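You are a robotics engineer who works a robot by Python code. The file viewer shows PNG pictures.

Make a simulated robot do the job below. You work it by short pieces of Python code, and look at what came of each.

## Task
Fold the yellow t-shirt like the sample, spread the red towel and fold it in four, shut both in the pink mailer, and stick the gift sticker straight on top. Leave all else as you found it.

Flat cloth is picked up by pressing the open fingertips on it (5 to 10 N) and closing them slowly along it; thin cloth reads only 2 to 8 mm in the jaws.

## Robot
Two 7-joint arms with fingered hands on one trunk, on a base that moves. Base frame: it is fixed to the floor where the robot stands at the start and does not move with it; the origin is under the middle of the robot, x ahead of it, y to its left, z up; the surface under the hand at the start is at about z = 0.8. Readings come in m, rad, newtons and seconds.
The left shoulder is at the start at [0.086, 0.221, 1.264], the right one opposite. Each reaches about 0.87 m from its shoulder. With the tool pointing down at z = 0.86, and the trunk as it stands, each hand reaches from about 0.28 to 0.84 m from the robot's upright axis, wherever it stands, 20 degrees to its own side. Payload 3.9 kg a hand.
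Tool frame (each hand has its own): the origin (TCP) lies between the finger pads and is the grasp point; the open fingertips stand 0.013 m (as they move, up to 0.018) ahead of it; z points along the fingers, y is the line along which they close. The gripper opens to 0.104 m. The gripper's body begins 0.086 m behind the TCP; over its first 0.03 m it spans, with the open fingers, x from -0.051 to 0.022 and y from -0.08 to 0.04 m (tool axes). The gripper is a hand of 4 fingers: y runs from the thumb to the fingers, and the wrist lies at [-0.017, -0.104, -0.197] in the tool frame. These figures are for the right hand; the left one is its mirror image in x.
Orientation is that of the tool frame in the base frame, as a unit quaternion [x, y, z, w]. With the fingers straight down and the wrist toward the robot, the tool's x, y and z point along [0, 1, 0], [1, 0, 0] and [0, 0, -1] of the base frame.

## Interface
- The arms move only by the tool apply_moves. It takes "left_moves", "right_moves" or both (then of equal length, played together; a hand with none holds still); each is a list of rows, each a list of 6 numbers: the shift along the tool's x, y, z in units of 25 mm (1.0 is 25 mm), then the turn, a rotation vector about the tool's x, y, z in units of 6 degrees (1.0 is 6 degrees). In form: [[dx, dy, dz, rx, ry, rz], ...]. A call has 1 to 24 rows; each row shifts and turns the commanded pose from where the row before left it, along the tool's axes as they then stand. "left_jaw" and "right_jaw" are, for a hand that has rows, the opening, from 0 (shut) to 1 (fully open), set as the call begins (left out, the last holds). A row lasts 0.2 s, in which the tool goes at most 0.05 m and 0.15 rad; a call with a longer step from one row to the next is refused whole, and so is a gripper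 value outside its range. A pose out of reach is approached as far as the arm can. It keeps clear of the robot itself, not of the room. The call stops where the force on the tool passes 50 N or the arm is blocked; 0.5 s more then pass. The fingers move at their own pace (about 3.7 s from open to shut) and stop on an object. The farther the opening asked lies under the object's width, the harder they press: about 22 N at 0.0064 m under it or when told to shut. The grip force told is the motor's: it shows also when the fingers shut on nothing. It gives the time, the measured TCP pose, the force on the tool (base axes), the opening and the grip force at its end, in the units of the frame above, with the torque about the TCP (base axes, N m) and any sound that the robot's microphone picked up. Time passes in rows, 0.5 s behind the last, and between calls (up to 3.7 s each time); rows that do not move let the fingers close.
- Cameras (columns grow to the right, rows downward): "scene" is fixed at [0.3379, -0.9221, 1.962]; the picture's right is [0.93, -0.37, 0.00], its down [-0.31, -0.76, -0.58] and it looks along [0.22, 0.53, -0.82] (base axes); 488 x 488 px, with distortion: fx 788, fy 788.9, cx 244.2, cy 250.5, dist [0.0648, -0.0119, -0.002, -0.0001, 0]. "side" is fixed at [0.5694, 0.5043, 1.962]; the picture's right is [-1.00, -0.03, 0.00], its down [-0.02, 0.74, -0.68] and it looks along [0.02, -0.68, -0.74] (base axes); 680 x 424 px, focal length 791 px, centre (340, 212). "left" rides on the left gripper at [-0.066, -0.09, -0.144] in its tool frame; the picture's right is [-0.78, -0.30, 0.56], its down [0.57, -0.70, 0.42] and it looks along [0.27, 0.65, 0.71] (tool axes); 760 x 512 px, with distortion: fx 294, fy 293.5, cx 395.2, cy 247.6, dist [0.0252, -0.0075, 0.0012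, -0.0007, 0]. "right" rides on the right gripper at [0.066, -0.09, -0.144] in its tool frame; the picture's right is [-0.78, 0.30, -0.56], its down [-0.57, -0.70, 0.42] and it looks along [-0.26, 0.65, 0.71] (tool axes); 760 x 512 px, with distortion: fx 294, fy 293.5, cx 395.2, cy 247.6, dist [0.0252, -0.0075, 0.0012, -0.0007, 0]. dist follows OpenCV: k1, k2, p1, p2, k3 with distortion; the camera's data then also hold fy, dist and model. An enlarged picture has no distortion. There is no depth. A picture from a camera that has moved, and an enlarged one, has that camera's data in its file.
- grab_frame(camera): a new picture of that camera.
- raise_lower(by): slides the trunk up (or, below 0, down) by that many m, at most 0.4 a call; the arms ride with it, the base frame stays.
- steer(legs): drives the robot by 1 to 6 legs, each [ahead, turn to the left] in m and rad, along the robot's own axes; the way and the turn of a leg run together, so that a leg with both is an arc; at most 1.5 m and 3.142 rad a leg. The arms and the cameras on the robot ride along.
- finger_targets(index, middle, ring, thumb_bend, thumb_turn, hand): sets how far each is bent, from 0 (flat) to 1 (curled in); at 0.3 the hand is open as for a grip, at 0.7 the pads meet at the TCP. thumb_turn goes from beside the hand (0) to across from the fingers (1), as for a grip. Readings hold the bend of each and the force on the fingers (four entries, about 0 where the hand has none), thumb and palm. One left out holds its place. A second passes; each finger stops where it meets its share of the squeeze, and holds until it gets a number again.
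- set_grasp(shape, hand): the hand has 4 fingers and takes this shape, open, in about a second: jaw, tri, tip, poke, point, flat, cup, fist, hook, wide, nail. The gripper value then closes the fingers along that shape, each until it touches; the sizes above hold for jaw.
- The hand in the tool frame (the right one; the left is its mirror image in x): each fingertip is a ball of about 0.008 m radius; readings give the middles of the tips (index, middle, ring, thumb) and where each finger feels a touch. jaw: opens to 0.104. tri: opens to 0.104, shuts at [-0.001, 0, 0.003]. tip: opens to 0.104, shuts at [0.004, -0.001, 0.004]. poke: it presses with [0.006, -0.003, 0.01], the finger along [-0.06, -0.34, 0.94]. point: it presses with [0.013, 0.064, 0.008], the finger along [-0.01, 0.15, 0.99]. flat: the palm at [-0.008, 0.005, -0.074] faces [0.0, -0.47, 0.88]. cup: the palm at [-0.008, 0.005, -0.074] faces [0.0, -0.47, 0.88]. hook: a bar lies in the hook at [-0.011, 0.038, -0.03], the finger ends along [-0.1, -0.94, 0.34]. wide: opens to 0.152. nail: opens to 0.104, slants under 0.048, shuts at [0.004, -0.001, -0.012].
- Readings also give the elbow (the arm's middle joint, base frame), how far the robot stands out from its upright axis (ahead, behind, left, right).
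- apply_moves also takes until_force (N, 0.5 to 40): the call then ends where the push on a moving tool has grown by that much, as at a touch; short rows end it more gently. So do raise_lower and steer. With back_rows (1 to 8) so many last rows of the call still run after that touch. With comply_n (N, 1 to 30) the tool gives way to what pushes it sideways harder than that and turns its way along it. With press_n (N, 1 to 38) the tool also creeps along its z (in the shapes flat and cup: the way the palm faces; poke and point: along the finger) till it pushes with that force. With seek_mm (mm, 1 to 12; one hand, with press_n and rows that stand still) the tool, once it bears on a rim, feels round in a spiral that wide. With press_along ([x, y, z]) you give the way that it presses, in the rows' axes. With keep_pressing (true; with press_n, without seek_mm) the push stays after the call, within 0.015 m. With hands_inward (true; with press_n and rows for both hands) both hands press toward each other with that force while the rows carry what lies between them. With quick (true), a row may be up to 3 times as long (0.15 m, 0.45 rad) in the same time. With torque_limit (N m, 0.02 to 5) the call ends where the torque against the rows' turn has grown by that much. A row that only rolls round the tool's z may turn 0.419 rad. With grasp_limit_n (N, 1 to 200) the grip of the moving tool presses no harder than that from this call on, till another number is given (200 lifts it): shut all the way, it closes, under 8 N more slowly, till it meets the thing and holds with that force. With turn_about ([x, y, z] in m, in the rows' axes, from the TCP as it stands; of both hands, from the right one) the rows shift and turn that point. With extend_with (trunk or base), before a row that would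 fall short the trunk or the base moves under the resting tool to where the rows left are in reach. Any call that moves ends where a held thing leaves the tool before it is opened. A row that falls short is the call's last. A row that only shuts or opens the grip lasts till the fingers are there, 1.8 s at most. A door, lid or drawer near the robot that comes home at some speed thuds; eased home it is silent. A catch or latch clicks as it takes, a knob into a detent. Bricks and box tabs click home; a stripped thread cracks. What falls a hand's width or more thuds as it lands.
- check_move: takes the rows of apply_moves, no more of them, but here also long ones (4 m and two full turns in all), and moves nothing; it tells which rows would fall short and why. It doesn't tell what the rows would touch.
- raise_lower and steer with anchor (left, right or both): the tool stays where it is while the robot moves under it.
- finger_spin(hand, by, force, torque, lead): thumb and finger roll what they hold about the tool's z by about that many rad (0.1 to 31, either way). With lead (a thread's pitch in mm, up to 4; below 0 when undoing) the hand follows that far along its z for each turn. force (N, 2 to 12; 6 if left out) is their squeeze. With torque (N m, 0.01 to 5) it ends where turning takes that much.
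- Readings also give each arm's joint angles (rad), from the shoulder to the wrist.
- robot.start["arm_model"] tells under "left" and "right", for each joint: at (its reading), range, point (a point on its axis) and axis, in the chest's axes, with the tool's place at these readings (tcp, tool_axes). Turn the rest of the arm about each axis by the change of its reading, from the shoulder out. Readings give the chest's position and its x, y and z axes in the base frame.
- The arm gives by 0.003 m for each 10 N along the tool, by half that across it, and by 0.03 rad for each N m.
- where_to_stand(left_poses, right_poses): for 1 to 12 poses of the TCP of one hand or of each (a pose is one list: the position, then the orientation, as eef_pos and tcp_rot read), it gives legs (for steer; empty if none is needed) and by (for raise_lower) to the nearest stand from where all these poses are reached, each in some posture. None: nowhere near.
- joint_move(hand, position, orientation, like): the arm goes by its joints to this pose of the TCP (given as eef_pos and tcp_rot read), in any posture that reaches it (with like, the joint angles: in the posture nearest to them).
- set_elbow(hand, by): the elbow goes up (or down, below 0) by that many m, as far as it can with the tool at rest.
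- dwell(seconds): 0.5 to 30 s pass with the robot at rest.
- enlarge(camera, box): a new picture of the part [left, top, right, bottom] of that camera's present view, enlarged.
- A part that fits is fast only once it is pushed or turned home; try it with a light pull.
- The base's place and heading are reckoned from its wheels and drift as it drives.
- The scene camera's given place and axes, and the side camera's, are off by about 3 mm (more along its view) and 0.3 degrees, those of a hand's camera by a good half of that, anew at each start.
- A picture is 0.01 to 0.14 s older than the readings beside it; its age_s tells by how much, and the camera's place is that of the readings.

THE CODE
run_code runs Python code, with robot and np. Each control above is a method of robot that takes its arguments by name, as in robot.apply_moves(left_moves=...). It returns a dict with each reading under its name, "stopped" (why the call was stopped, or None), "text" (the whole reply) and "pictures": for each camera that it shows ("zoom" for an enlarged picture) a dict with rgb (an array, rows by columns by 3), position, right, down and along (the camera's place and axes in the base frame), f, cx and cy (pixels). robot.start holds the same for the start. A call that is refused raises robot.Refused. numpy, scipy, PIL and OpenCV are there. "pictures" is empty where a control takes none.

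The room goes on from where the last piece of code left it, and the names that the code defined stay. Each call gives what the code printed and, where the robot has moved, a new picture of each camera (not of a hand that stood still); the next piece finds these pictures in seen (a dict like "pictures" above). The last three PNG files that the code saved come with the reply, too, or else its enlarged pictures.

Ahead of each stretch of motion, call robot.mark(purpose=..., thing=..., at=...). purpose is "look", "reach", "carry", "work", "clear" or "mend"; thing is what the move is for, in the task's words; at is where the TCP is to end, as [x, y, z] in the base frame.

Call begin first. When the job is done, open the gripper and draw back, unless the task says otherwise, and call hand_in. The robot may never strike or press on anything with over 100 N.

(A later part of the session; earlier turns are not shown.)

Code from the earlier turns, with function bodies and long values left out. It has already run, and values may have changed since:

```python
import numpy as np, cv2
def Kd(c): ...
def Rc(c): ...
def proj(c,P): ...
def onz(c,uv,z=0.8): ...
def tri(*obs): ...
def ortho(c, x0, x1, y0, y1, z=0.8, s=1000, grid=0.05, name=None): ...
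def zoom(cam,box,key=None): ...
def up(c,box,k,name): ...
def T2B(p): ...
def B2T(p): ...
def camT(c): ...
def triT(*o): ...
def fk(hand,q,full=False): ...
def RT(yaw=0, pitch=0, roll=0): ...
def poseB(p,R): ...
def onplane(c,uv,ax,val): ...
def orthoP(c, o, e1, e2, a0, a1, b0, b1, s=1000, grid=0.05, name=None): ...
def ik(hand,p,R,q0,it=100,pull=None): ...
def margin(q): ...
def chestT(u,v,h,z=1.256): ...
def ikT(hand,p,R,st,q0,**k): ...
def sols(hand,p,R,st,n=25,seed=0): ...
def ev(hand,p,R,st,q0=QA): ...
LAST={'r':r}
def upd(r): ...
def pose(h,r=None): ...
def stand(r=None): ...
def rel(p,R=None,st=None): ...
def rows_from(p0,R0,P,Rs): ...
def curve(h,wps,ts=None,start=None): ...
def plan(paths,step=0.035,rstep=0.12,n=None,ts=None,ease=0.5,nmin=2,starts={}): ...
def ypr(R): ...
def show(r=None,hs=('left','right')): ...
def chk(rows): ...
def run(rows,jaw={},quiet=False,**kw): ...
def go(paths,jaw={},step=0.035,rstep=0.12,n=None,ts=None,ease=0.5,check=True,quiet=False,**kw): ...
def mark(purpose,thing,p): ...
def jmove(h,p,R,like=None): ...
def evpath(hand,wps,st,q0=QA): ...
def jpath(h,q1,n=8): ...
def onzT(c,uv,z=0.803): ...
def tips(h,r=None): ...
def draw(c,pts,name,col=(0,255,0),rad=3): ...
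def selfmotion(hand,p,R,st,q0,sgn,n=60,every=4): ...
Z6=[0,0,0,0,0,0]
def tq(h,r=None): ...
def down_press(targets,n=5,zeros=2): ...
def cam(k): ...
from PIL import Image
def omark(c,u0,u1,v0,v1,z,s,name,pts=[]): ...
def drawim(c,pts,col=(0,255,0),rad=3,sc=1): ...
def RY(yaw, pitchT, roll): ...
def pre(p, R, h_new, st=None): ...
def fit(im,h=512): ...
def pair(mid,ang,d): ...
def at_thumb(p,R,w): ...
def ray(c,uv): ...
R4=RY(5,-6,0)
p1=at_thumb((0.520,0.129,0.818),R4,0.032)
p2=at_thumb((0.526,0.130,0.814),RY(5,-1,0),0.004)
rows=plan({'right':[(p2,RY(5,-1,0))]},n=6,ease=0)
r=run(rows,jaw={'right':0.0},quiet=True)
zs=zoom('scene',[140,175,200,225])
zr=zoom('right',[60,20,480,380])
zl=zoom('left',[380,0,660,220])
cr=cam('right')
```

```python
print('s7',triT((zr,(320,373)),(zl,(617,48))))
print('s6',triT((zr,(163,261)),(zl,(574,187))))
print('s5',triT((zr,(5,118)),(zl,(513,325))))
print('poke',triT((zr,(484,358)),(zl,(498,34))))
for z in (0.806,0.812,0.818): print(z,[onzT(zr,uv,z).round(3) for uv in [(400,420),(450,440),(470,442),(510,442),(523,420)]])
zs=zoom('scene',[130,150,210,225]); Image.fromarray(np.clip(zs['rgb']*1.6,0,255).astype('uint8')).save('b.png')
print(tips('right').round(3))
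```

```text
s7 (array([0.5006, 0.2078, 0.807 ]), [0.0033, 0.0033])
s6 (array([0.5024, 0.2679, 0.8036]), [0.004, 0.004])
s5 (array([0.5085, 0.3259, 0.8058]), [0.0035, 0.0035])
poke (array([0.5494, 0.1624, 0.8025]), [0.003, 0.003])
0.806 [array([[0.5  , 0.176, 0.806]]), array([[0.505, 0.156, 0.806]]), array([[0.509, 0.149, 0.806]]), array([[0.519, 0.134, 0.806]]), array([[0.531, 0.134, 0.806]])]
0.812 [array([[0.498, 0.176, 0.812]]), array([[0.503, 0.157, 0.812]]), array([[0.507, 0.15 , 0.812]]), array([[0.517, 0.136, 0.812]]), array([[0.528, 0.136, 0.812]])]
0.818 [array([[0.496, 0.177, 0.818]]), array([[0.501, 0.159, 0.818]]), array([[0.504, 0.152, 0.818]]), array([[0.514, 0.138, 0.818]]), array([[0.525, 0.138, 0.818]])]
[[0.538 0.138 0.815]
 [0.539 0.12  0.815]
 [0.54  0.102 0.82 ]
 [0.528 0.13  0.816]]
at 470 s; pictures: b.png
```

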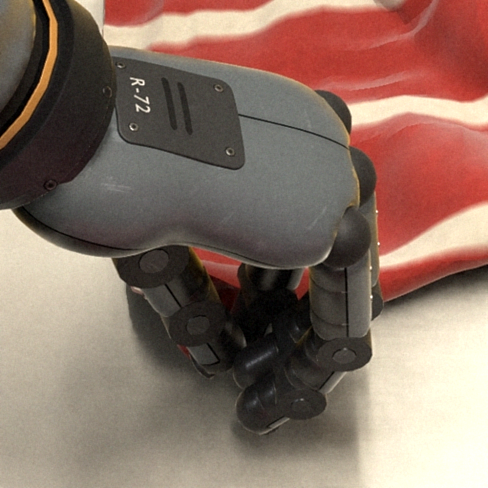

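```python
Ra=RY(0,10,0); Rb=RY(-5,22,0)
RW=[(at_thumb((0.503,0.128,0.818),Ra,0.015),Ra),(at_thumb((0.484,0.143,0.815),Rb,0.032),Rb),(at_thumb((0.487,0.158,0.8095),Rb,0.038),Rb),(at_thumb((0.520,0.157,0.8095),Rb,0.038),Rb)]
mark('mend','red towel',RW[-1][0])
r=go({'right':RW},jaw={'right':0.365},n=15,ts=[0.22,0.45,0.62,1.0],ease=0.2,quiet=True); show(r,('right',)); print(tips('right').round(3))
zr=zoom('right',[270,250,450,400]); Image.fromarray(np.clip(zr['rgb']*1.5,0,255).astype('uint8')).save('a.png')
zs=zoom('scene',[130,150,210,225]); Image.fromarray(np.clip(zs['rgb']*1.6,0,255).astype('uint8')).save('b.png')
```

```text
right [0.5429 0.1546 0.8241] (np.float64(-5.6), array([ 0.376,  0.001, -0.927])) F [ 0.2 -0.3  0.9] w 0.034 g 0.0 ff [0.0, 0.1, 0.0, 0.1, 0.0, 0.0] elb [ 0.24 -0.15  1.07] q [ 0.18  0.97 -1.3   2.08 -0.7  -1.19  1.86]
   right joints allow a turn about the tool's z of : [2.094, -5.061]
t 473.0 stand [ 0.121  0.289 -0.156  1.252]
[[0.57  0.161 0.83 ]
 [0.568 0.142 0.831]
 [0.565 0.12  0.834]
 [0.519 0.157 0.811]]
at 473 s; pictures: scene, right, side, a.png, b.png
```

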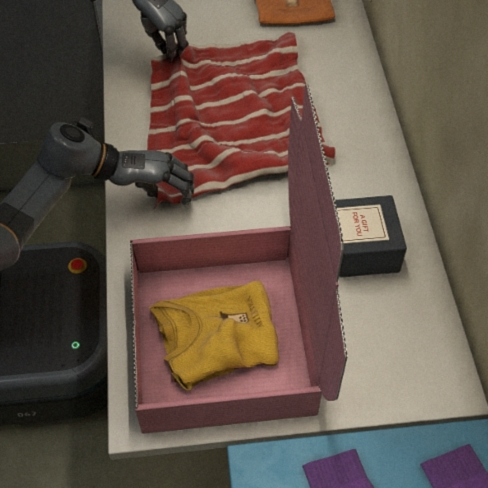

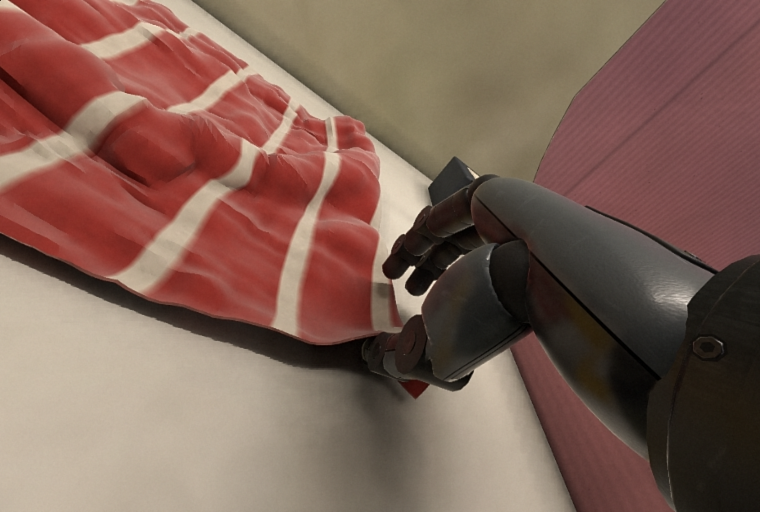

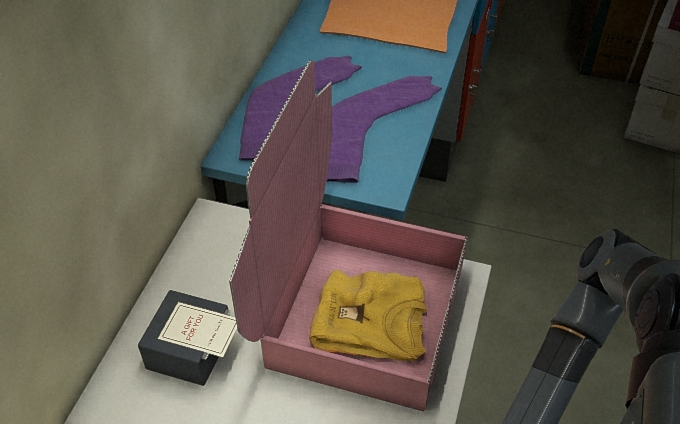

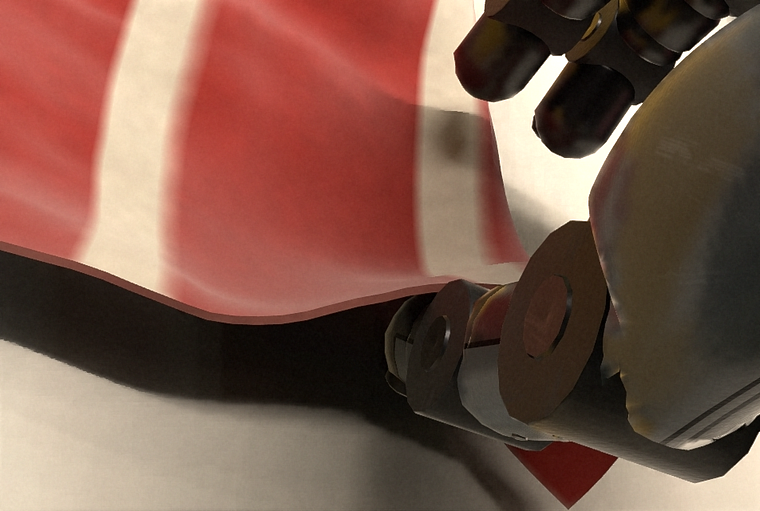

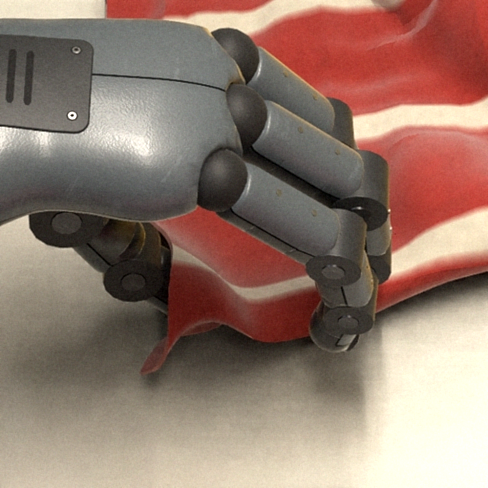

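```python
p,R=pose('right')
tgt=p+np.array([-0.005,-0.006,0.0])
mark('reach','red towel',tgt)
rows=plan({'right':[(tgt,R)]},n=6,ease=0); rows['right']+=[Z6]*2
r=run(rows,jaw={'right':0.0},quiet=True); show(r,('right',)); print(tips('right').round(3))
zr=zoom('right',[270,250,450,400]); Image.fromarray(np.clip(zr['rgb']*1.5,0,255).astype('uint8')).save('a.png')
zs=zoom('scene',[130,150,210,225]); Image.fromarray(np.clip(zs['rgb']*1.6,0,255).astype('uint8')).save('b.png')
```

```text
right [0.5383 0.1486 0.8236] (np.float64(-5.5), array([ 0.378,  0.003, -0.926])) F [ 0.2 -0.2  0.9] w 0.0 g 21.9 ff [0.0, 0.0, 0.1, 0.0, 0.0, 0.1] elb [ 0.24 -0.16  1.08] q [ 0.16  0.99 -1.3   2.09 -0.72 -1.18  1.87]
   left_mean force : [0.23, -0.1, 0.16]
   right_mean force : [0.19, -0.37, 0.8]
   right joints allow a turn about the tool's z of : [2.094, -5.236]
t 475.1 stand [ 0.121  0.289 -0.156  1.252]
[[0.544 0.155 0.821]
 [0.544 0.137 0.82 ]
 [0.536 0.12  0.822]
 [0.534 0.148 0.818]]
at 475 s; pictures: scene, right, side, a.png, b.png
```

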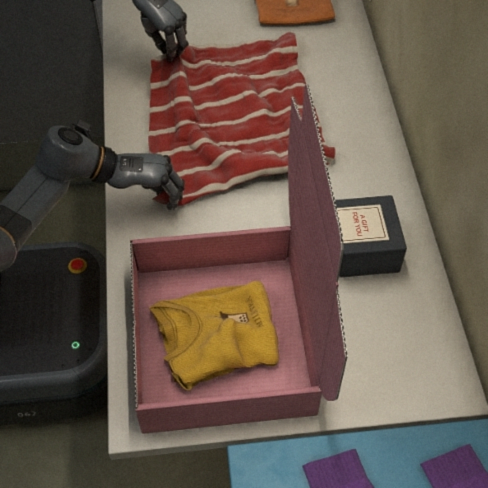

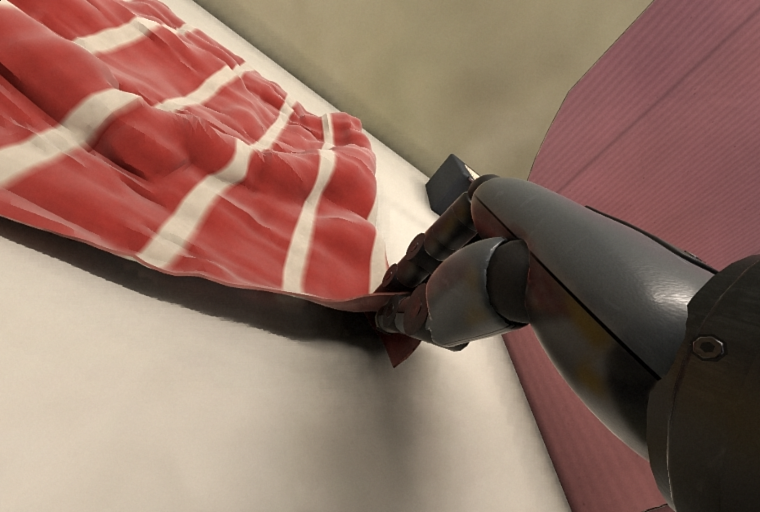

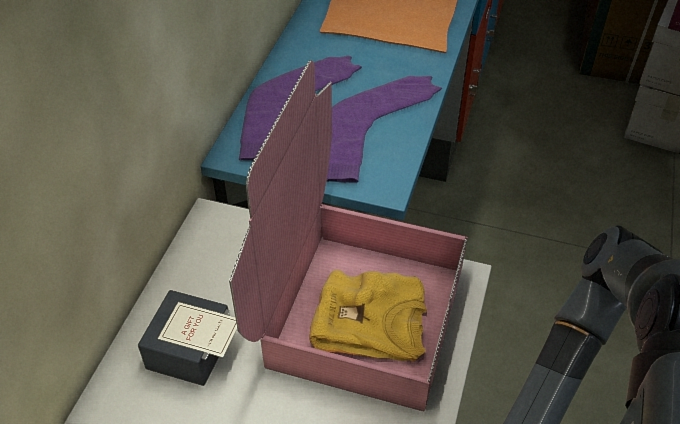

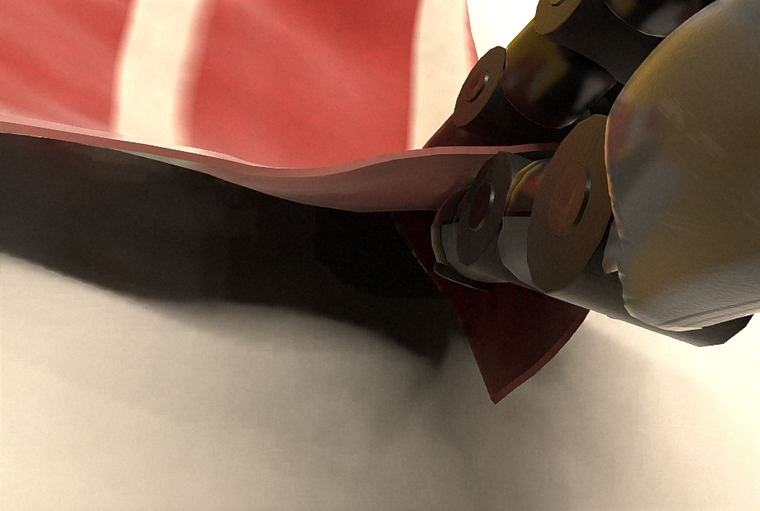

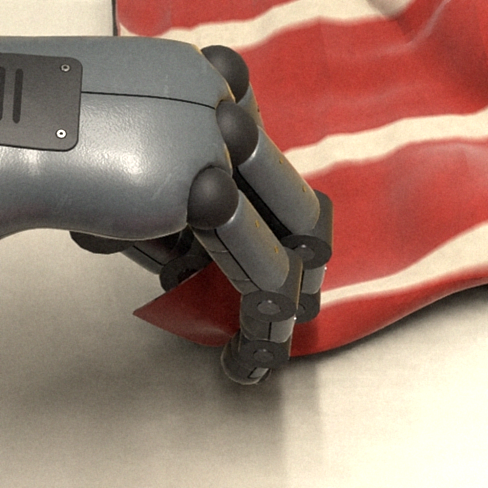

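```python
pL,RL=pose('left'); pR,RR=pose('right')
LW=[((0.575,0.503,0.895),RY(-42,7,0)),((0.68,0.515,1.02),RY(-42,14,0)),((0.79,0.515,1.14),RY(-42,24,0)),((0.865,0.512,1.205),RY(-42,28,0))]
RW=[((0.553,0.153,0.885),RY(2,22,0)),((0.665,0.163,1.03),RY(10,22,0)),((0.778,0.163,1.16),RY(14,25,0)),((0.855,0.16,1.228),RY(18,28,0))]
mark('work','red towel',LW[-1][0])
rows=plan({'left':LW,'right':RW},step=0.035,ts=[0.15,0.47,0.78,1.0]); print(len(rows['left'])); t=chk(rows); print(t)
if 'short' not in t:
    r=run(rows)
    z1=zoom('scene',[200,0,400,200]); Image.fromarray(z1['rgb']).save('a.png')
```

```text
22
every row is in reach
left [0.8648 0.5123 1.2048] (np.float64(-45.5), array([ 0.469, -0.001, -0.883])) F [ 0.4 -0.3  0.1] w 0.0004 g 22.0 ff [0.1, 0.0, 0.0, 0.0, 0.0, 0.1] elb [0.4  0.73 1.25] q [ 1.09  1.18 -0.78  1.64  1.29 -0.78 -0.1 ]
right [0.8565 0.1598 1.2276] (np.float64(20.1), array([ 0.465,  0.004, -0.885])) F [ 0.3 -0.   0.6] w 0.0 g 21.5 ff [0.1, 0.0, 0.0, 0.0, 0.1, 0.0] elb [ 0.43 -0.11  1.25] q [ 1.21  1.01 -0.93  1.75  0.71 -0.96  0.78]
   left joints allow a turn about the tool's z of : [1.396, -3.142]
   right joints allow a turn about the tool's z of : [2.443, -1.92]
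t 480.1 stand [ 0.121  0.289 -0.156  1.252]
at 481 s; pictures: scene, right, left, side, a.png
```

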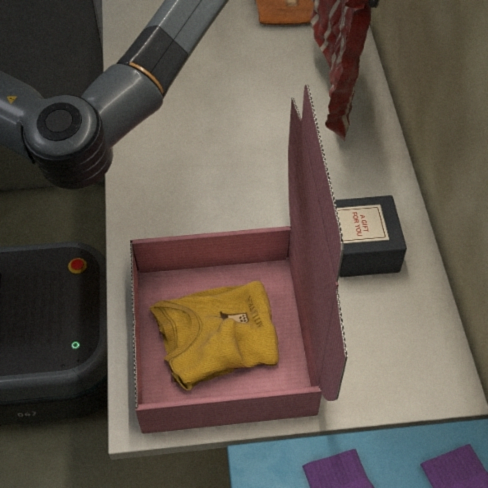

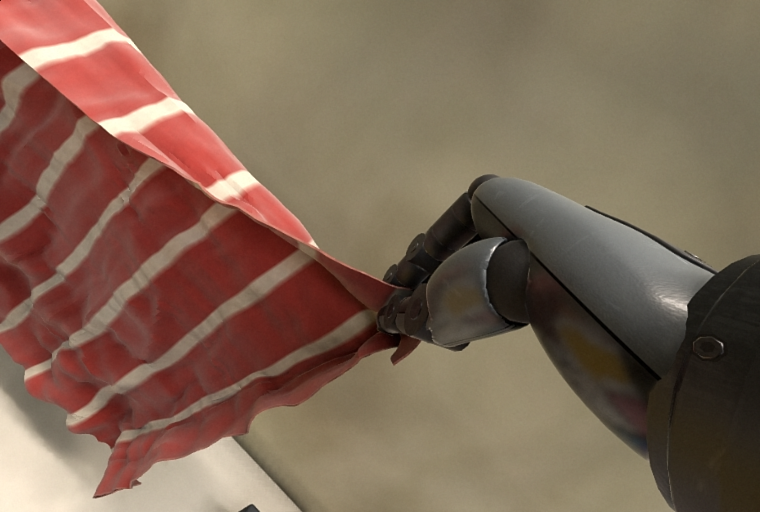

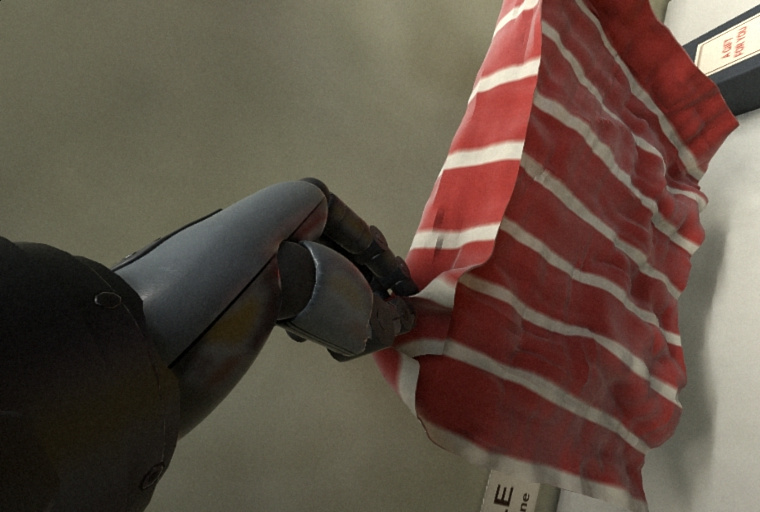

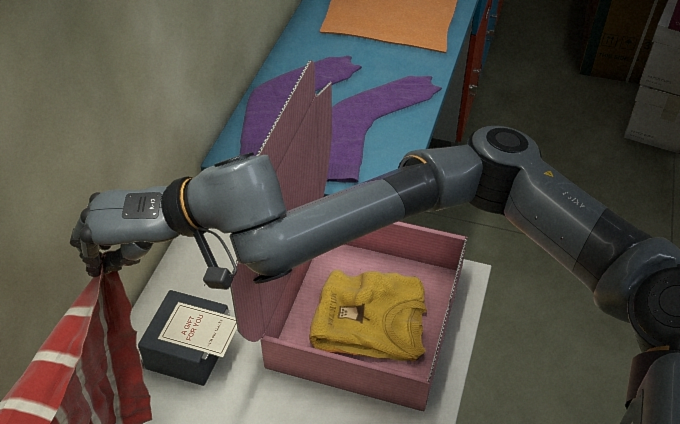

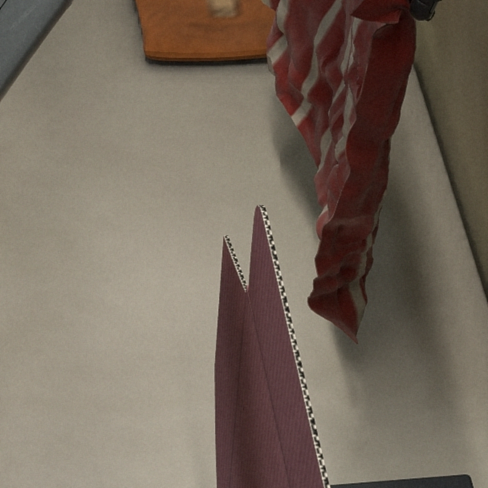

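```python
cl=cam('left'); cr=cam('right'); cd=cam('side')
print('C',triT((cl,(738,124)),(cr,(95,497)),(cd,(151,420))), triT((cl,(738,124)),(cr,(95,497))))
print('s8 bottom',triT((cl,(698,178)),(cr,(118,438))))
print('s7 bottom',triT((cl,(707,200)),(cr,(68,420))))
print('s6 bottom',triT((cl,(697,249)),(cr,(25,376))))
print('z1 pts',triT((z1,(308,303)),(cr,(95,497))),triT((z1,(357,342)),(cr,(140,485))))
for uv in [(680,340),(680,405),(648,448),(646,510)]:
    print(uv,[onzT(cl,uv,z).round(3) for z in (0.84,0.87)])
```

```text
C (array([0.837 , 0.1895, 0.9222]), [0.0054, 0.0045, 0.0047]) (array([0.8372, 0.1872, 0.9234]), [0.0043, 0.0043])
s8 bottom (array([0.8857, 0.2159, 0.8836]), [0.0007, 0.0007])
s7 bottom (array([0.8674, 0.258 , 0.8933]), [0.0028, 0.0028])
s6 bottom (array([0.8712, 0.3171, 0.8863]), [0.0039, 0.0039])
z1 pts (array([0.8318, 0.1871, 0.926 ]), [0.0, 0.0]) (array([0.8666, 0.1667, 0.9011]), [0.0009, 0.0009])
(680, 340) [array([[0.899, 0.411, 0.84 ]]), array([[0.885, 0.419, 0.87 ]])]
(680, 405) [array([[0.89 , 0.482, 0.84 ]]), array([[0.877, 0.485, 0.87 ]])]
(648, 448) [array([[0.912, 0.537, 0.84 ]]), array([[0.897, 0.536, 0.87 ]])]
(646, 510) [array([[0.905, 0.595, 0.84 ]]), array([[0.891, 0.59 , 0.87 ]])]
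at 481 s; pictures: none, as the robot has not moved
```

```python
LW=[((0.885,0.505,1.14),RY(-42,28,0)),((0.80,0.520,1.066),RY(-42,23,0)),((0.705,0.535,0.982),RY(-40,15,0)),((0.61,0.542,0.90),RY(-38,9,0)),((0.53,0.543,0.848),RY(-36,6,0))]
RW=[((0.872,0.152,1.163),RY(16,28,0)),((0.785,0.167,1.087),RY(12,25,0)),((0.686,0.182,1.0),RY(14,22,0)),((0.586,0.189,0.913),RY(18,21,0)),((0.502,0.190,0.853),RY(20,20,0))]
mark('work','red towel',LW[-1][0])
rows=plan({'left':LW,'right':RW},step=0.032,ts=[0.13,0.35,0.58,0.81,1.0]); print(len(rows['left'])); t=chk({h:v[:24] for h,v in rows.items()}); print(t)
if 'short' not in t:
    r=run(rows)
    z1=zoom('scene',[90,0,370,230]); Image.fromarray(z1['rgb']).save('a.png')
    omark(z1,0.38,0.98,0.03,0.67,0.805,1200,'b.png',list(tips('left'))+list(tips('right')))
```

```text
24
every row is in reach
left [0.5307 0.5431 0.8479] (np.float64(-36.1), array([ 0.106,  0.001, -0.994])) F [ 0.4 -1.3  0.3] w 0.0004 g 22.2 ff [0.0, 0.1, 0.0, 0.0, 0.0, 0.1] elb [0.18 0.8  1.19] q [-0.25  1.42 -0.61  2.26  0.31 -0.4   0.63]
right [0.5025 0.1893 0.8515] (np.float64(21.1), array([ 0.343, -0.006, -0.939])) F [0.6 1.  0.8] w 0.0 g 22.1 ff [0.0, 0.1, 0.0, 0.0, 0.1, 0.0] elb [ 0.24 -0.17  1.1 ] q [ 0.17  1.08 -1.34  2.25 -0.68 -1.    1.48]
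   left joints allow a turn about the tool's z of : [0.349, -2.443]
   right joints allow a turn about the tool's z of : [2.094, -1.745]
t 487.0 stand [ 0.121  0.289 -0.156  1.252]
at 487 s; pictures: scene, right, left, side, a.png, b.png
```

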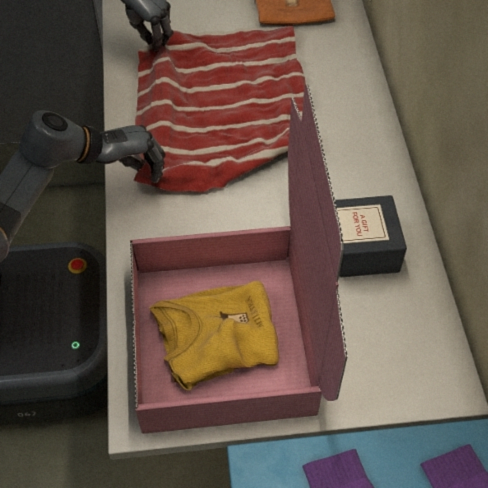

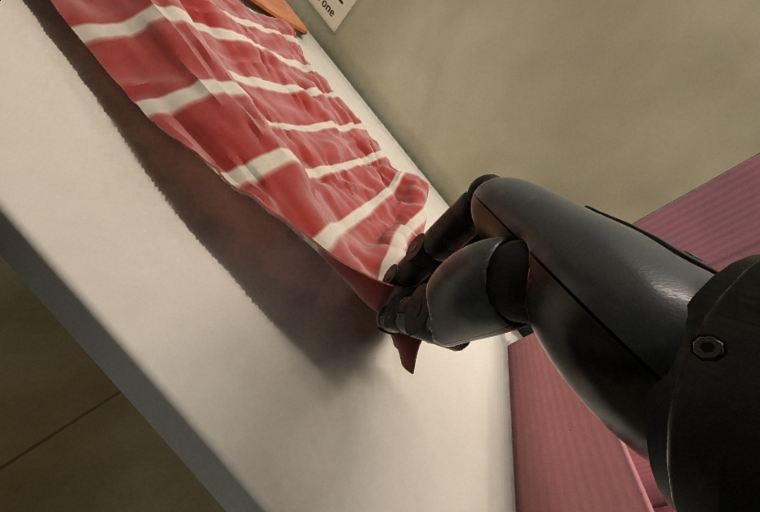

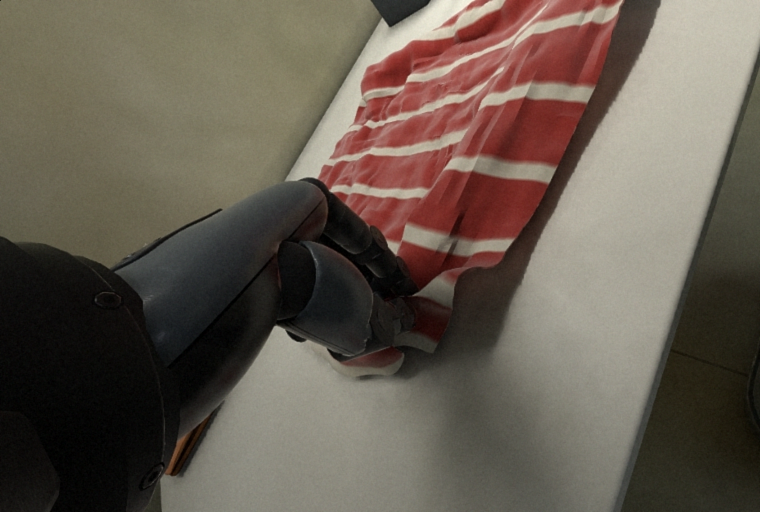

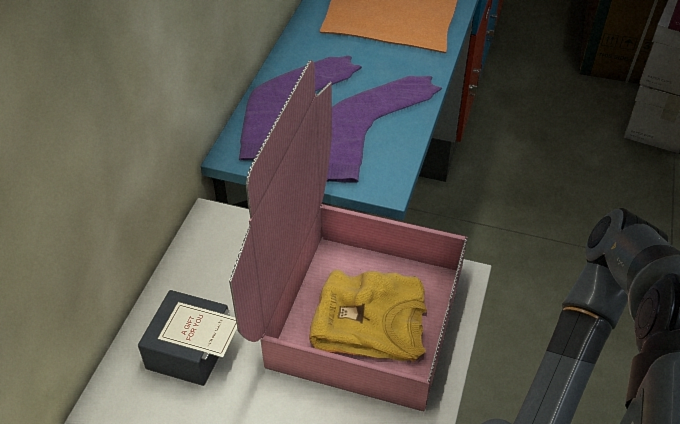

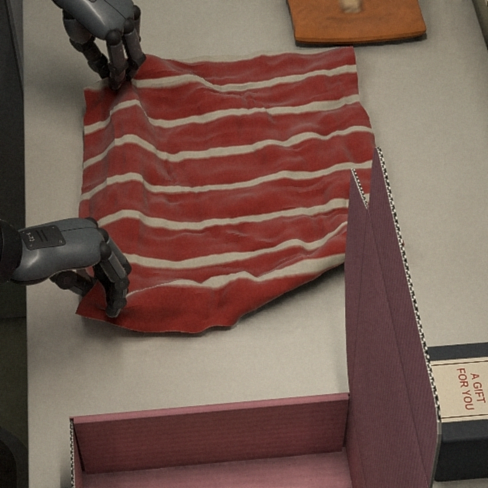

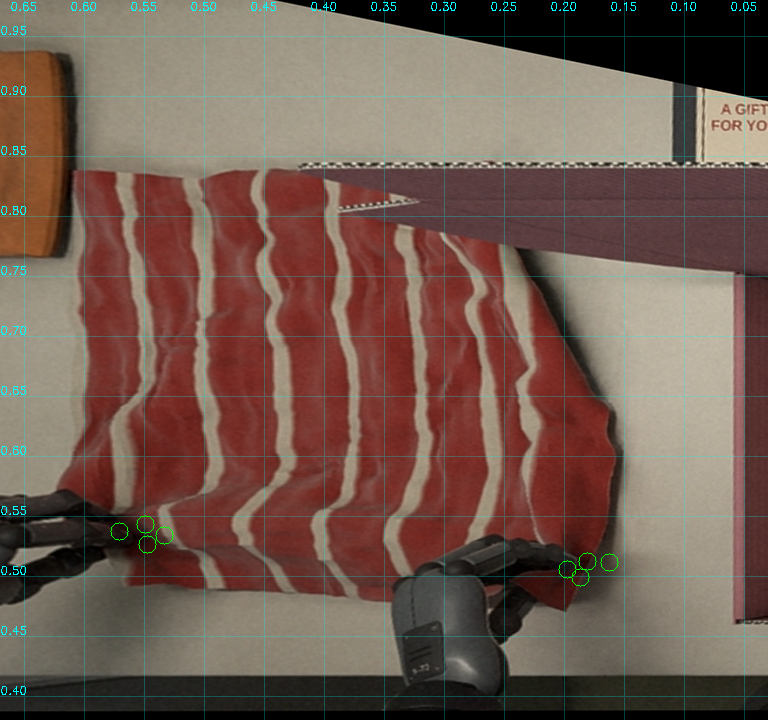

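```python
st=stand(); qL=np.array(LAST['r']['left_joint angles']); qR=np.array(LAST['r']['right_joint angles'])
for dz in (0,0.12,0.22):
    s2=(st[0],st[1],st[2],st[3]+dz)
    for u,pt in [(0.54,-20),(0.54,0),(0.58,-10),(0.58,10)]:
        print(dz,u,pt,'L',ev('left',(u,0.53,1.16),RY(-36,pt,0),s2,qL),'| R',ev('right',(u,0.177,1.18),RY(20,pt,0),s2,qR))
zs=zoom('scene',[230,0,360,60]); Image.fromarray(zs['rgb']).save('a.png')
```

```text
0 0.54 -20 L e0.000 m0.23 j4 axis0.49 elb[0.25 0.79 1.3 ] q[ 0.4  1.7  0.   2.3  2.  -1.4  0.3] | R e0.000 m0.11 j4 axis0.43 elb[ 0.35 -0.18  1.34] q[ 1.4  1.5 -0.9  2.4  1.8 -1.4  1. ]
0 0.54 0 L e0.000 m0.14 j2 axis0.43 elb[0.15 0.72 1.46] q[ 0.5  2.4 -0.6  2.3 -0.5  0.6  2.5] | R e0.083 m0.02 j4 axis0.42 elb[ 0.32 -0.2   1.3 ] q[ 1.   1.5 -0.5  2.5  1.4 -1.4  1.1]
0 0.58 -10 L e0.000 m0.23 j4 axis0.50 elb[0.25 0.79 1.29] q[ 0.4  1.6 -0.   2.3  1.8 -1.3  0.3] | R e0.000 m0.11 j4 axis0.43 elb[ 0.35 -0.18  1.33] q[ 1.4  1.5 -0.9  2.4  1.6 -1.3  1. ]
0 0.58 10 L e0.000 m0.12 j2 axis0.42 elb[0.17 0.71 1.46] q[ 0.4  2.4 -0.6  2.3 -0.3  0.3  2.2] | R e0.076 m0.02 j4 axis0.42 elb[ 0.33 -0.2   1.27] q[ 0.9  1.4 -0.6  2.5  1.1 -1.3  1.1]
0.12 0.54 -20 L e0.000 m0.16 j4 axis0.49 elb[0.24 0.8  1.38] q[ 0.2  1.6 -0.2  2.4  1.7 -1.1  0.3] | R e0.000 m0.03 j4 axis0.43 elb[ 0.35 -0.18  1.4 ] q[ 1.1  1.4 -1.   2.5  1.4 -1.3  1.1]
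0.12 0.54 0 L e0.000 m0.11 j4 axis0.44 elb[0.22 0.72 1.58] q[-0.   2.4 -0.5  2.4 -0.   0.1  1.9] | R e0.103 m0.02 j4 axis0.43 elb[ 0.3  -0.19  1.3 ] q[ 0.5  1.3 -0.6  2.5  0.8 -1.4  1.1]
0.12 0.58 -10 L e0.000 m0.17 j4 axis0.49 elb[0.25 0.8  1.38] q[ 0.2  1.6 -0.3  2.3  1.5 -1.   0.3] | R e0.000 m0.05 j4 axis0.43 elb[ 0.35 -0.18  1.38] q[ 1.   1.4 -1.   2.5  1.1 -1.2  1.1]
0.12 0.58 10 L e0.003 m0.02 j4 axis0.46 elb[0.21 0.77 1.51] q[ 0.1  2.1 -0.5  2.5  0.6 -0.2  1. ] | R e0.060 m0.02 j4 axis0.41 elb[ 0.31 -0.18  1.27] q[ 0.4  1.2 -0.7  2.5  0.5 -1.3  1. ]
0.22 0.54 -20 L e0.000 m0.21 j4 axis0.49 elb[0.25 0.8  1.45] q[ 0.3  1.5 -0.6  2.3  1.4 -1.   0.3] | R e0.000 m0.10 j4 axis0.43 elb[ 0.35 -0.18  1.42] q[ 0.8  1.2 -1.1  2.4  1.  -1.2  1. ]
0.22 0.54 0 L e0.000 m0.05 j4 axis0.46 elb[0.22 0.8  1.52] q[ 0.1  1.8 -0.7  2.5  0.8 -0.5  0.6] | R e0.022 m0.02 j4 axis0.37 elb[ 0.28 -0.18  1.34] q[ 0.3  1.1 -0.9  2.5  0.4 -1.3  1. ]
0.22 0.58 -10 L e0.000 m0.24 j4 axis0.50 elb[0.25 0.8  1.44] q[ 0.3  1.5 -0.6  2.3  1.3 -0.8  0.3] | R e0.000 m0.15 j4 axis0.43 elb[ 0.34 -0.18  1.4 ] q[ 0.7  1.2 -1.   2.4  0.8 -1.2  1. ]
0.22 0.58 10 L e0.000 m0.15 j4 axis0.47 elb[0.22 0.8  1.49] q[ 0.1  1.7 -0.8  2.4  0.4 -0.4  0.9] | R e0.000 m0.08 j4 axis0.37 elb[ 0.27 -0.16  1.31] q[ 0.2  1.  -0.8  2.4  0.1 -1.2  0.9]
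at 487 s; pictures: a.png
```

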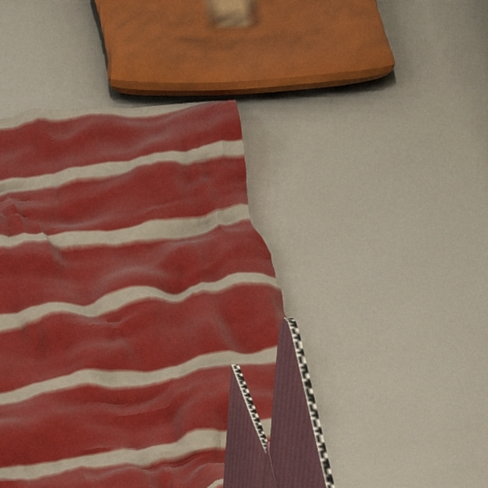

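```python
LW=[((0.55,0.535,0.93),RY(-36,-4,0)),((0.555,0.524,1.06),RY(-36,-17,0)),((0.54,0.518,1.185),RY(-36,-27,0))]
RW=[((0.535,0.183,0.94),RY(18,2,0)),((0.55,0.172,1.078),RY(16,-17,0)),((0.535,0.166,1.205),RY(14,-28,0))]
rows=plan({'left':LW,'right':RW},step=0.03,ts=[0.3,0.66,1.0]); print(len(rows['left'])); t=chk(rows); print(t)
evpath('left',LW,st,qL); evpath('right',RW,st,qR)
if 'short' not in t:
    mark('mend','red towel',LW[-1][0])
    r=run(rows)
    z1=zoom('scene',[60,0,300,200]); Image.fromarray(z1['rgb']).save('a.png')
```

```text
18
every row is in reach
   left [0.55  0.535 0.93 ] e0.000 m0.11 j4 axis0.48 elb[0.23 0.8  1.27] q[ 0.1  1.7 -0.6  2.4  1.  -0.6  0.4]
   left [0.555 0.524 1.06 ] e0.000 m0.17 j4 axis0.49 elb[0.25 0.8  1.27] q[ 0.3  1.6 -0.2  2.3  1.7 -1.1  0.3]
   left [0.54  0.518 1.185] e0.000 m0.32 j4 axis0.50 elb[0.28 0.79 1.31] q[ 0.8  1.6 -0.3  2.2  2.1 -1.5  0.3]
   right [0.535 0.183 0.94 ] e0.004 m0.02 j4 axis0.35 elb[ 0.26 -0.17  1.09] q[ 0.2  1.  -0.9  2.5  0.2 -1.3  1. ]
   right [0.55  0.172 1.078] e0.001 m0.02 j4 axis0.43 elb[ 0.35 -0.18  1.28] q[ 1.1  1.4 -1.   2.5  1.4 -1.3  1.1]
   right [0.535 0.166 1.205] e0.000 m0.23 j4 axis0.44 elb[ 0.35 -0.17  1.36] q[ 1.6  1.4 -1.   2.3  2.  -1.5  1. ]
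left [0.54   0.5179 1.1854] (np.float64(-39.6), array([-0.456, -0.   , -0.89 ])) F [-0.  -0.9 -0.1] w 0.0002 g 21.9 ff [0.1, 0.0, 0.0, 0.0, 0.0, 0.1] elb [0.28 0.79 1.31] q [ 0.8   1.66 -0.35  2.2   2.13 -1.48  0.33]
right [0.5351 0.1654 1.206 ] (np.float64(15.8), array([-0.469, -0.004, -0.883])) F [0.5 1.6 0.3] w 0.0 g 21.6 ff [0.0, 0.1, 0.0, 0.0, 0.0, 0.0] elb [ 0.41 -0.14  1.23] q [ 1.03  1.05 -0.38  2.27  1.73 -1.95  1.14]
   left joints allow a turn about the tool's z of : [1.571, -2.967]
   right joints allow a turn about the tool's z of : [2.269, -2.269]
t 491.1 stand [ 0.121  0.289 -0.156  1.252]
at 492 s; pictures: scene, right, left, side, a.png
```

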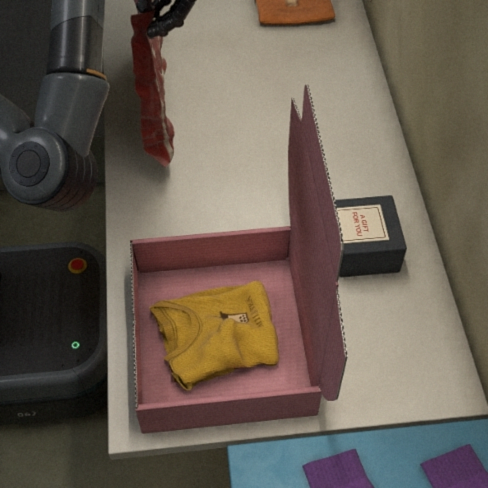

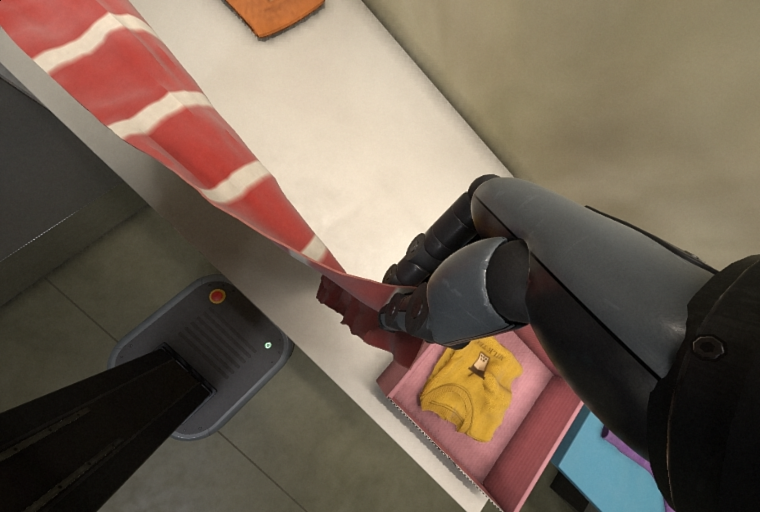

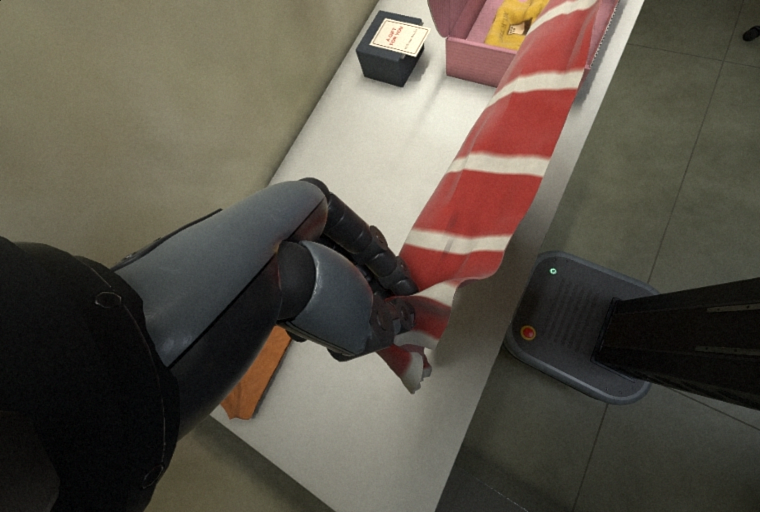

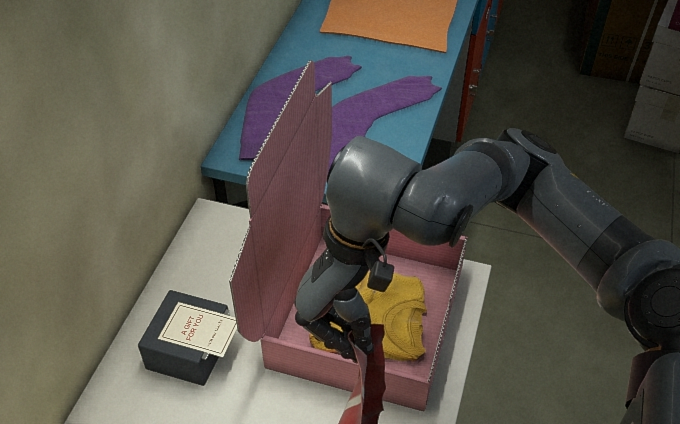

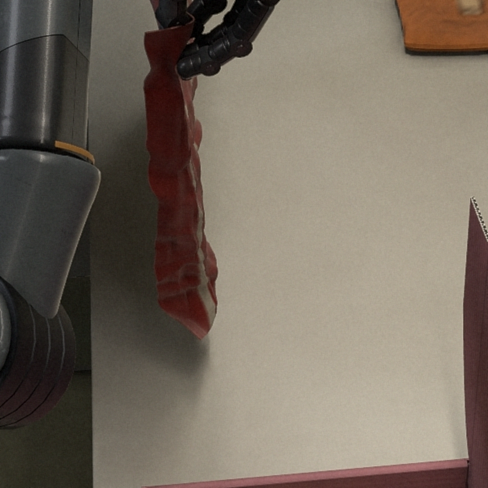

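```python
cr=cam('right')
print('C',triT((z1,(158,305)),(cr,(317,297))),[onzT(z1,(203,338),z).round(3) for z in (0.85,0.87,0.89)])
LW=[((0.565,0.518,1.105),RY(-36,-24,0)),((0.65,0.522,1.025),RY(-36,-18,0)),((0.735,0.526,0.945),RY(-36,-11,0)),((0.815,0.529,0.878),RY(-36,-4,0)),((0.85,0.530,0.85),RY(-36,0,0))]
RW=[((0.57,0.166,1.125),RY(14,-25,0)),((0.66,0.170,1.04),RY(12,-18,0)),((0.75,0.174,0.955),RY(8,-11,0)),((0.835,0.177,0.883),RY(3,-4,0)),((0.872,0.178,0.852),RY(0,0,0))]
rows=plan({'left':LW,'right':RW},step=0.032,ts=[0.17,0.41,0.66,0.89,1.0]); print(len(rows['left'])); t=chk(rows); print(t)
evpath('right',RW,st,np.array(LAST['r']['right_joint angles']))
if 'short' not in t:
    mark('work','red towel',LW[-1][0])
    r=run(rows)
    z1=zoom('scene',[100,0,380,230]); Image.fromarray(z1['rgb']).save('a.png')
    omark(z1,0.38,0.98,0.03,0.67,0.805,1200,'b.png',list(tips('left'))+list(tips('right')))
```

```text
C (array([0.497 , 0.1872, 0.9001]), [0.0072, 0.0072]) [array([[0.525, 0.188, 0.85 ]]), array([[0.526, 0.17 , 0.87 ]]), array([[0.527, 0.153, 0.89 ]])]
21
every row is in reach
   right [0.57  0.166 1.125] e0.000 m0.21 j4 axis0.46 elb[ 0.37 -0.17  1.32] q[ 1.4  1.4 -1.1  2.3  1.7 -1.4  1. ]
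   right [0.66 0.17 1.04] e0.000 m0.44 j4 axis0.49 elb[ 0.41 -0.14  1.26] q[ 1.2  1.2 -1.2  2.1  1.3 -1.3  1. ]
   right [0.75  0.174 0.955] e0.000 m0.80 j4 axis0.50 elb[ 0.43 -0.1   1.19] q[ 1.   0.9 -1.1  1.7  0.9 -1.2  1. ]
   right [0.835 0.177 0.883] e0.000 m0.94 j2 axis0.45 elb[ 0.44 -0.02  1.12] q[ 0.9  0.5 -1.   1.2  0.6 -1.   0.9]
   right [0.872 0.178 0.852] e0.000 m0.76 j2 axis0.42 elb[0.45 0.03 1.11] q[ 0.9  0.4 -1.   0.9  0.5 -0.9  0.9]
left [0.8502 0.5323 0.8493] (np.float64(-35.8), array([ 0.005,  0.003, -1.   ])) F [ 0.3 -0.7  0.2] w 0.0004 g 21.9 ff [0.1, 0.0, 0.0, 0.1, 0.0, 0.0] elb [0.43 0.64 1.13] q [ 0.87  0.69 -0.86  0.99  1.34 -0.78 -0.37]
right [0.8718 0.179  0.852 ] (np.float64(-0.1), array([ 0.002,  0.003, -1.   ])) F [-0.1  0.2  0.6] w 0.0 g 22.1 ff [0.0, 0.0, 0.0, 0.0, 0.0, 0.0] elb [0.45 0.02 1.12] q [ 0.98  0.41 -1.09  0.94  0.59 -0.85  0.92]
   left joints allow a turn about the tool's z of : [0.349, -1.92]
   right joints allow a turn about the tool's z of : [0.698, -0.524]
t 498.8 stand [ 0.121  0.289 -0.156  1.252]
at 499 s; pictures: scene, right, left, side, a.png, b.png
```

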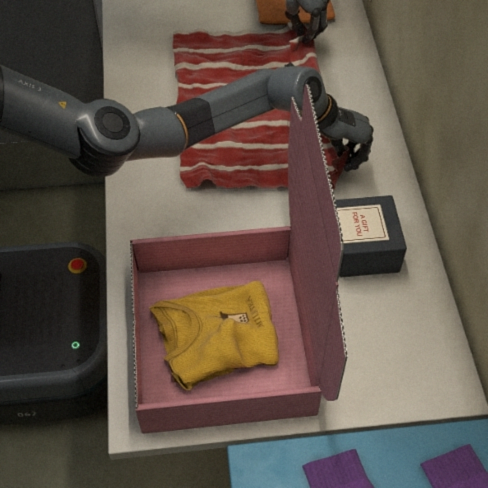

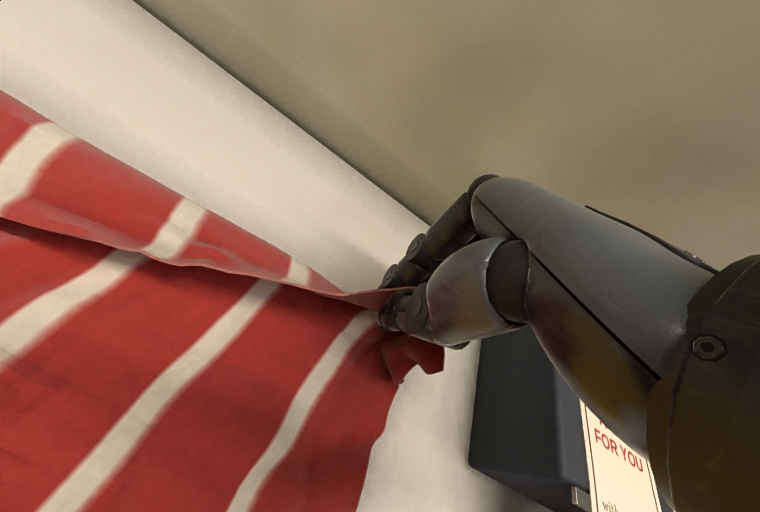

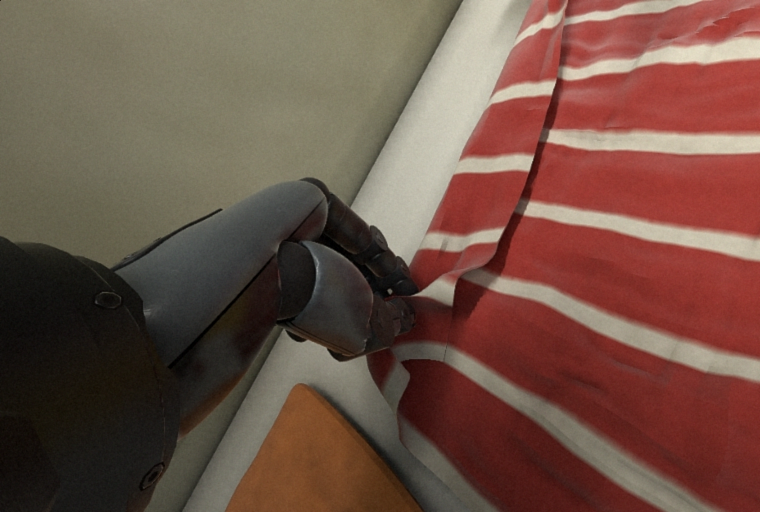

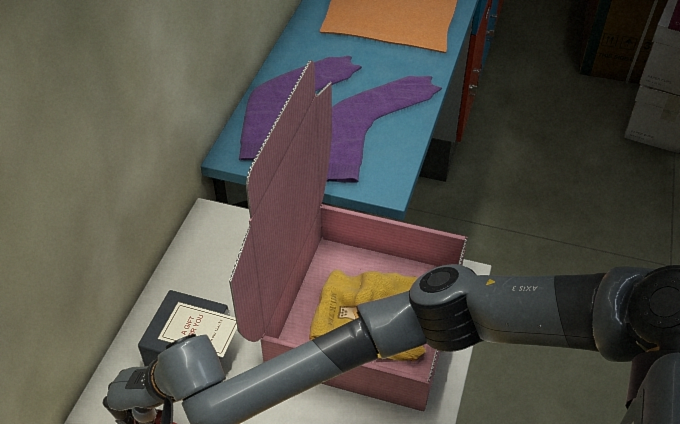

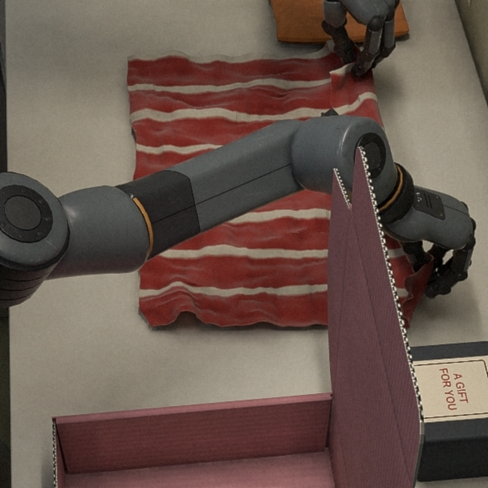

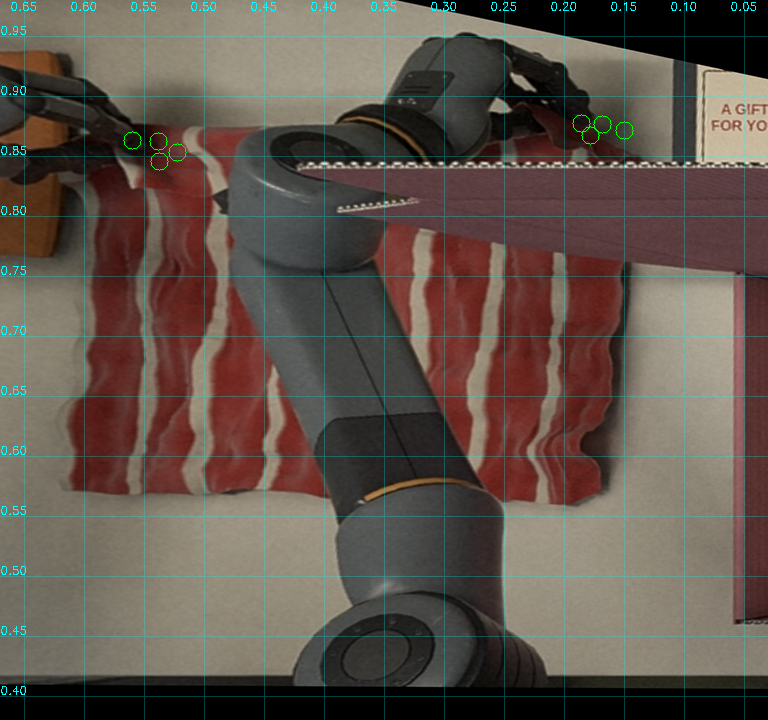

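```python
pL,RL=pose('left'); pR,RR=pose('right')
LW=[((0.858,0.532,0.828),RY(-36,0,0))]; RW=[((0.880,0.179,0.828),RY(0,1,0))]
mark('work','red towel',LW[-1][0])
rows=plan({'left':LW,'right':RW},n=3); t=chk(rows); print(t)
if 'short' not in t:
    r=run(rows,quiet=True)
    LW=[((0.858,0.532,0.831),RY(-36,0,0)),((0.856,0.531,0.86),RY(-35,1,0)),((0.85,0.53,0.90),RY(-33,4,0))]
    RW=[((0.884,0.179,0.831),RY(0,1,0)),((0.884,0.18,0.86),RY(0,2,0)),((0.875,0.183,0.90),RY(0,5,0))]
    mark('clear','red towel',LW[-1][0])
    r=go({'left':LW,'right':RW},jaw={'left':0.5,'right':0.5},n=11,ts=[0.5,0.75,1.0],ease=0.2)
    z1=zoom('scene',[100,0,380,230]); Image.fromarray(z1['rgb']).save('a.png')
    omark(z1,0.38,0.98,0.03,0.67,0.805,1200,'b.png',list(tips('left'))+list(tips('right')))
```

```text
every row is in reach
left [0.8498 0.5299 0.8996] (np.float64(-33.3), array([ 0.065, -0.007, -0.998])) F [0.4 0.1 0.2] w 0.0519 g 0.0 ff [0.0, 0.0, 0.1, 0.0, 0.0, 0.1] elb [0.42 0.68 1.14] q [ 0.84  0.83 -0.86  1.24  1.24 -0.76 -0.15]
right [0.8752 0.1831 0.8996] (np.float64(-0.1), array([ 0.084, -0.009, -0.996])) F [ 0.3 -0.1  0.4] w 0.0507 g 0.0 ff [0.1, 0.0, 0.0, 0.0, 0.1, 0.1] elb [ 0.45 -0.01  1.13] q [ 0.98  0.5  -1.09  1.13  0.5  -0.92  1.02]
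   left joints allow a turn about the tool's z of : [0.524, -2.094]
   right joints allow a turn about the tool's z of : [1.047, -1.047]
t 503.3 stand [ 0.121  0.289 -0.156  1.251]
at 503 s; pictures: scene, right, left, side, a.png, b.png
```

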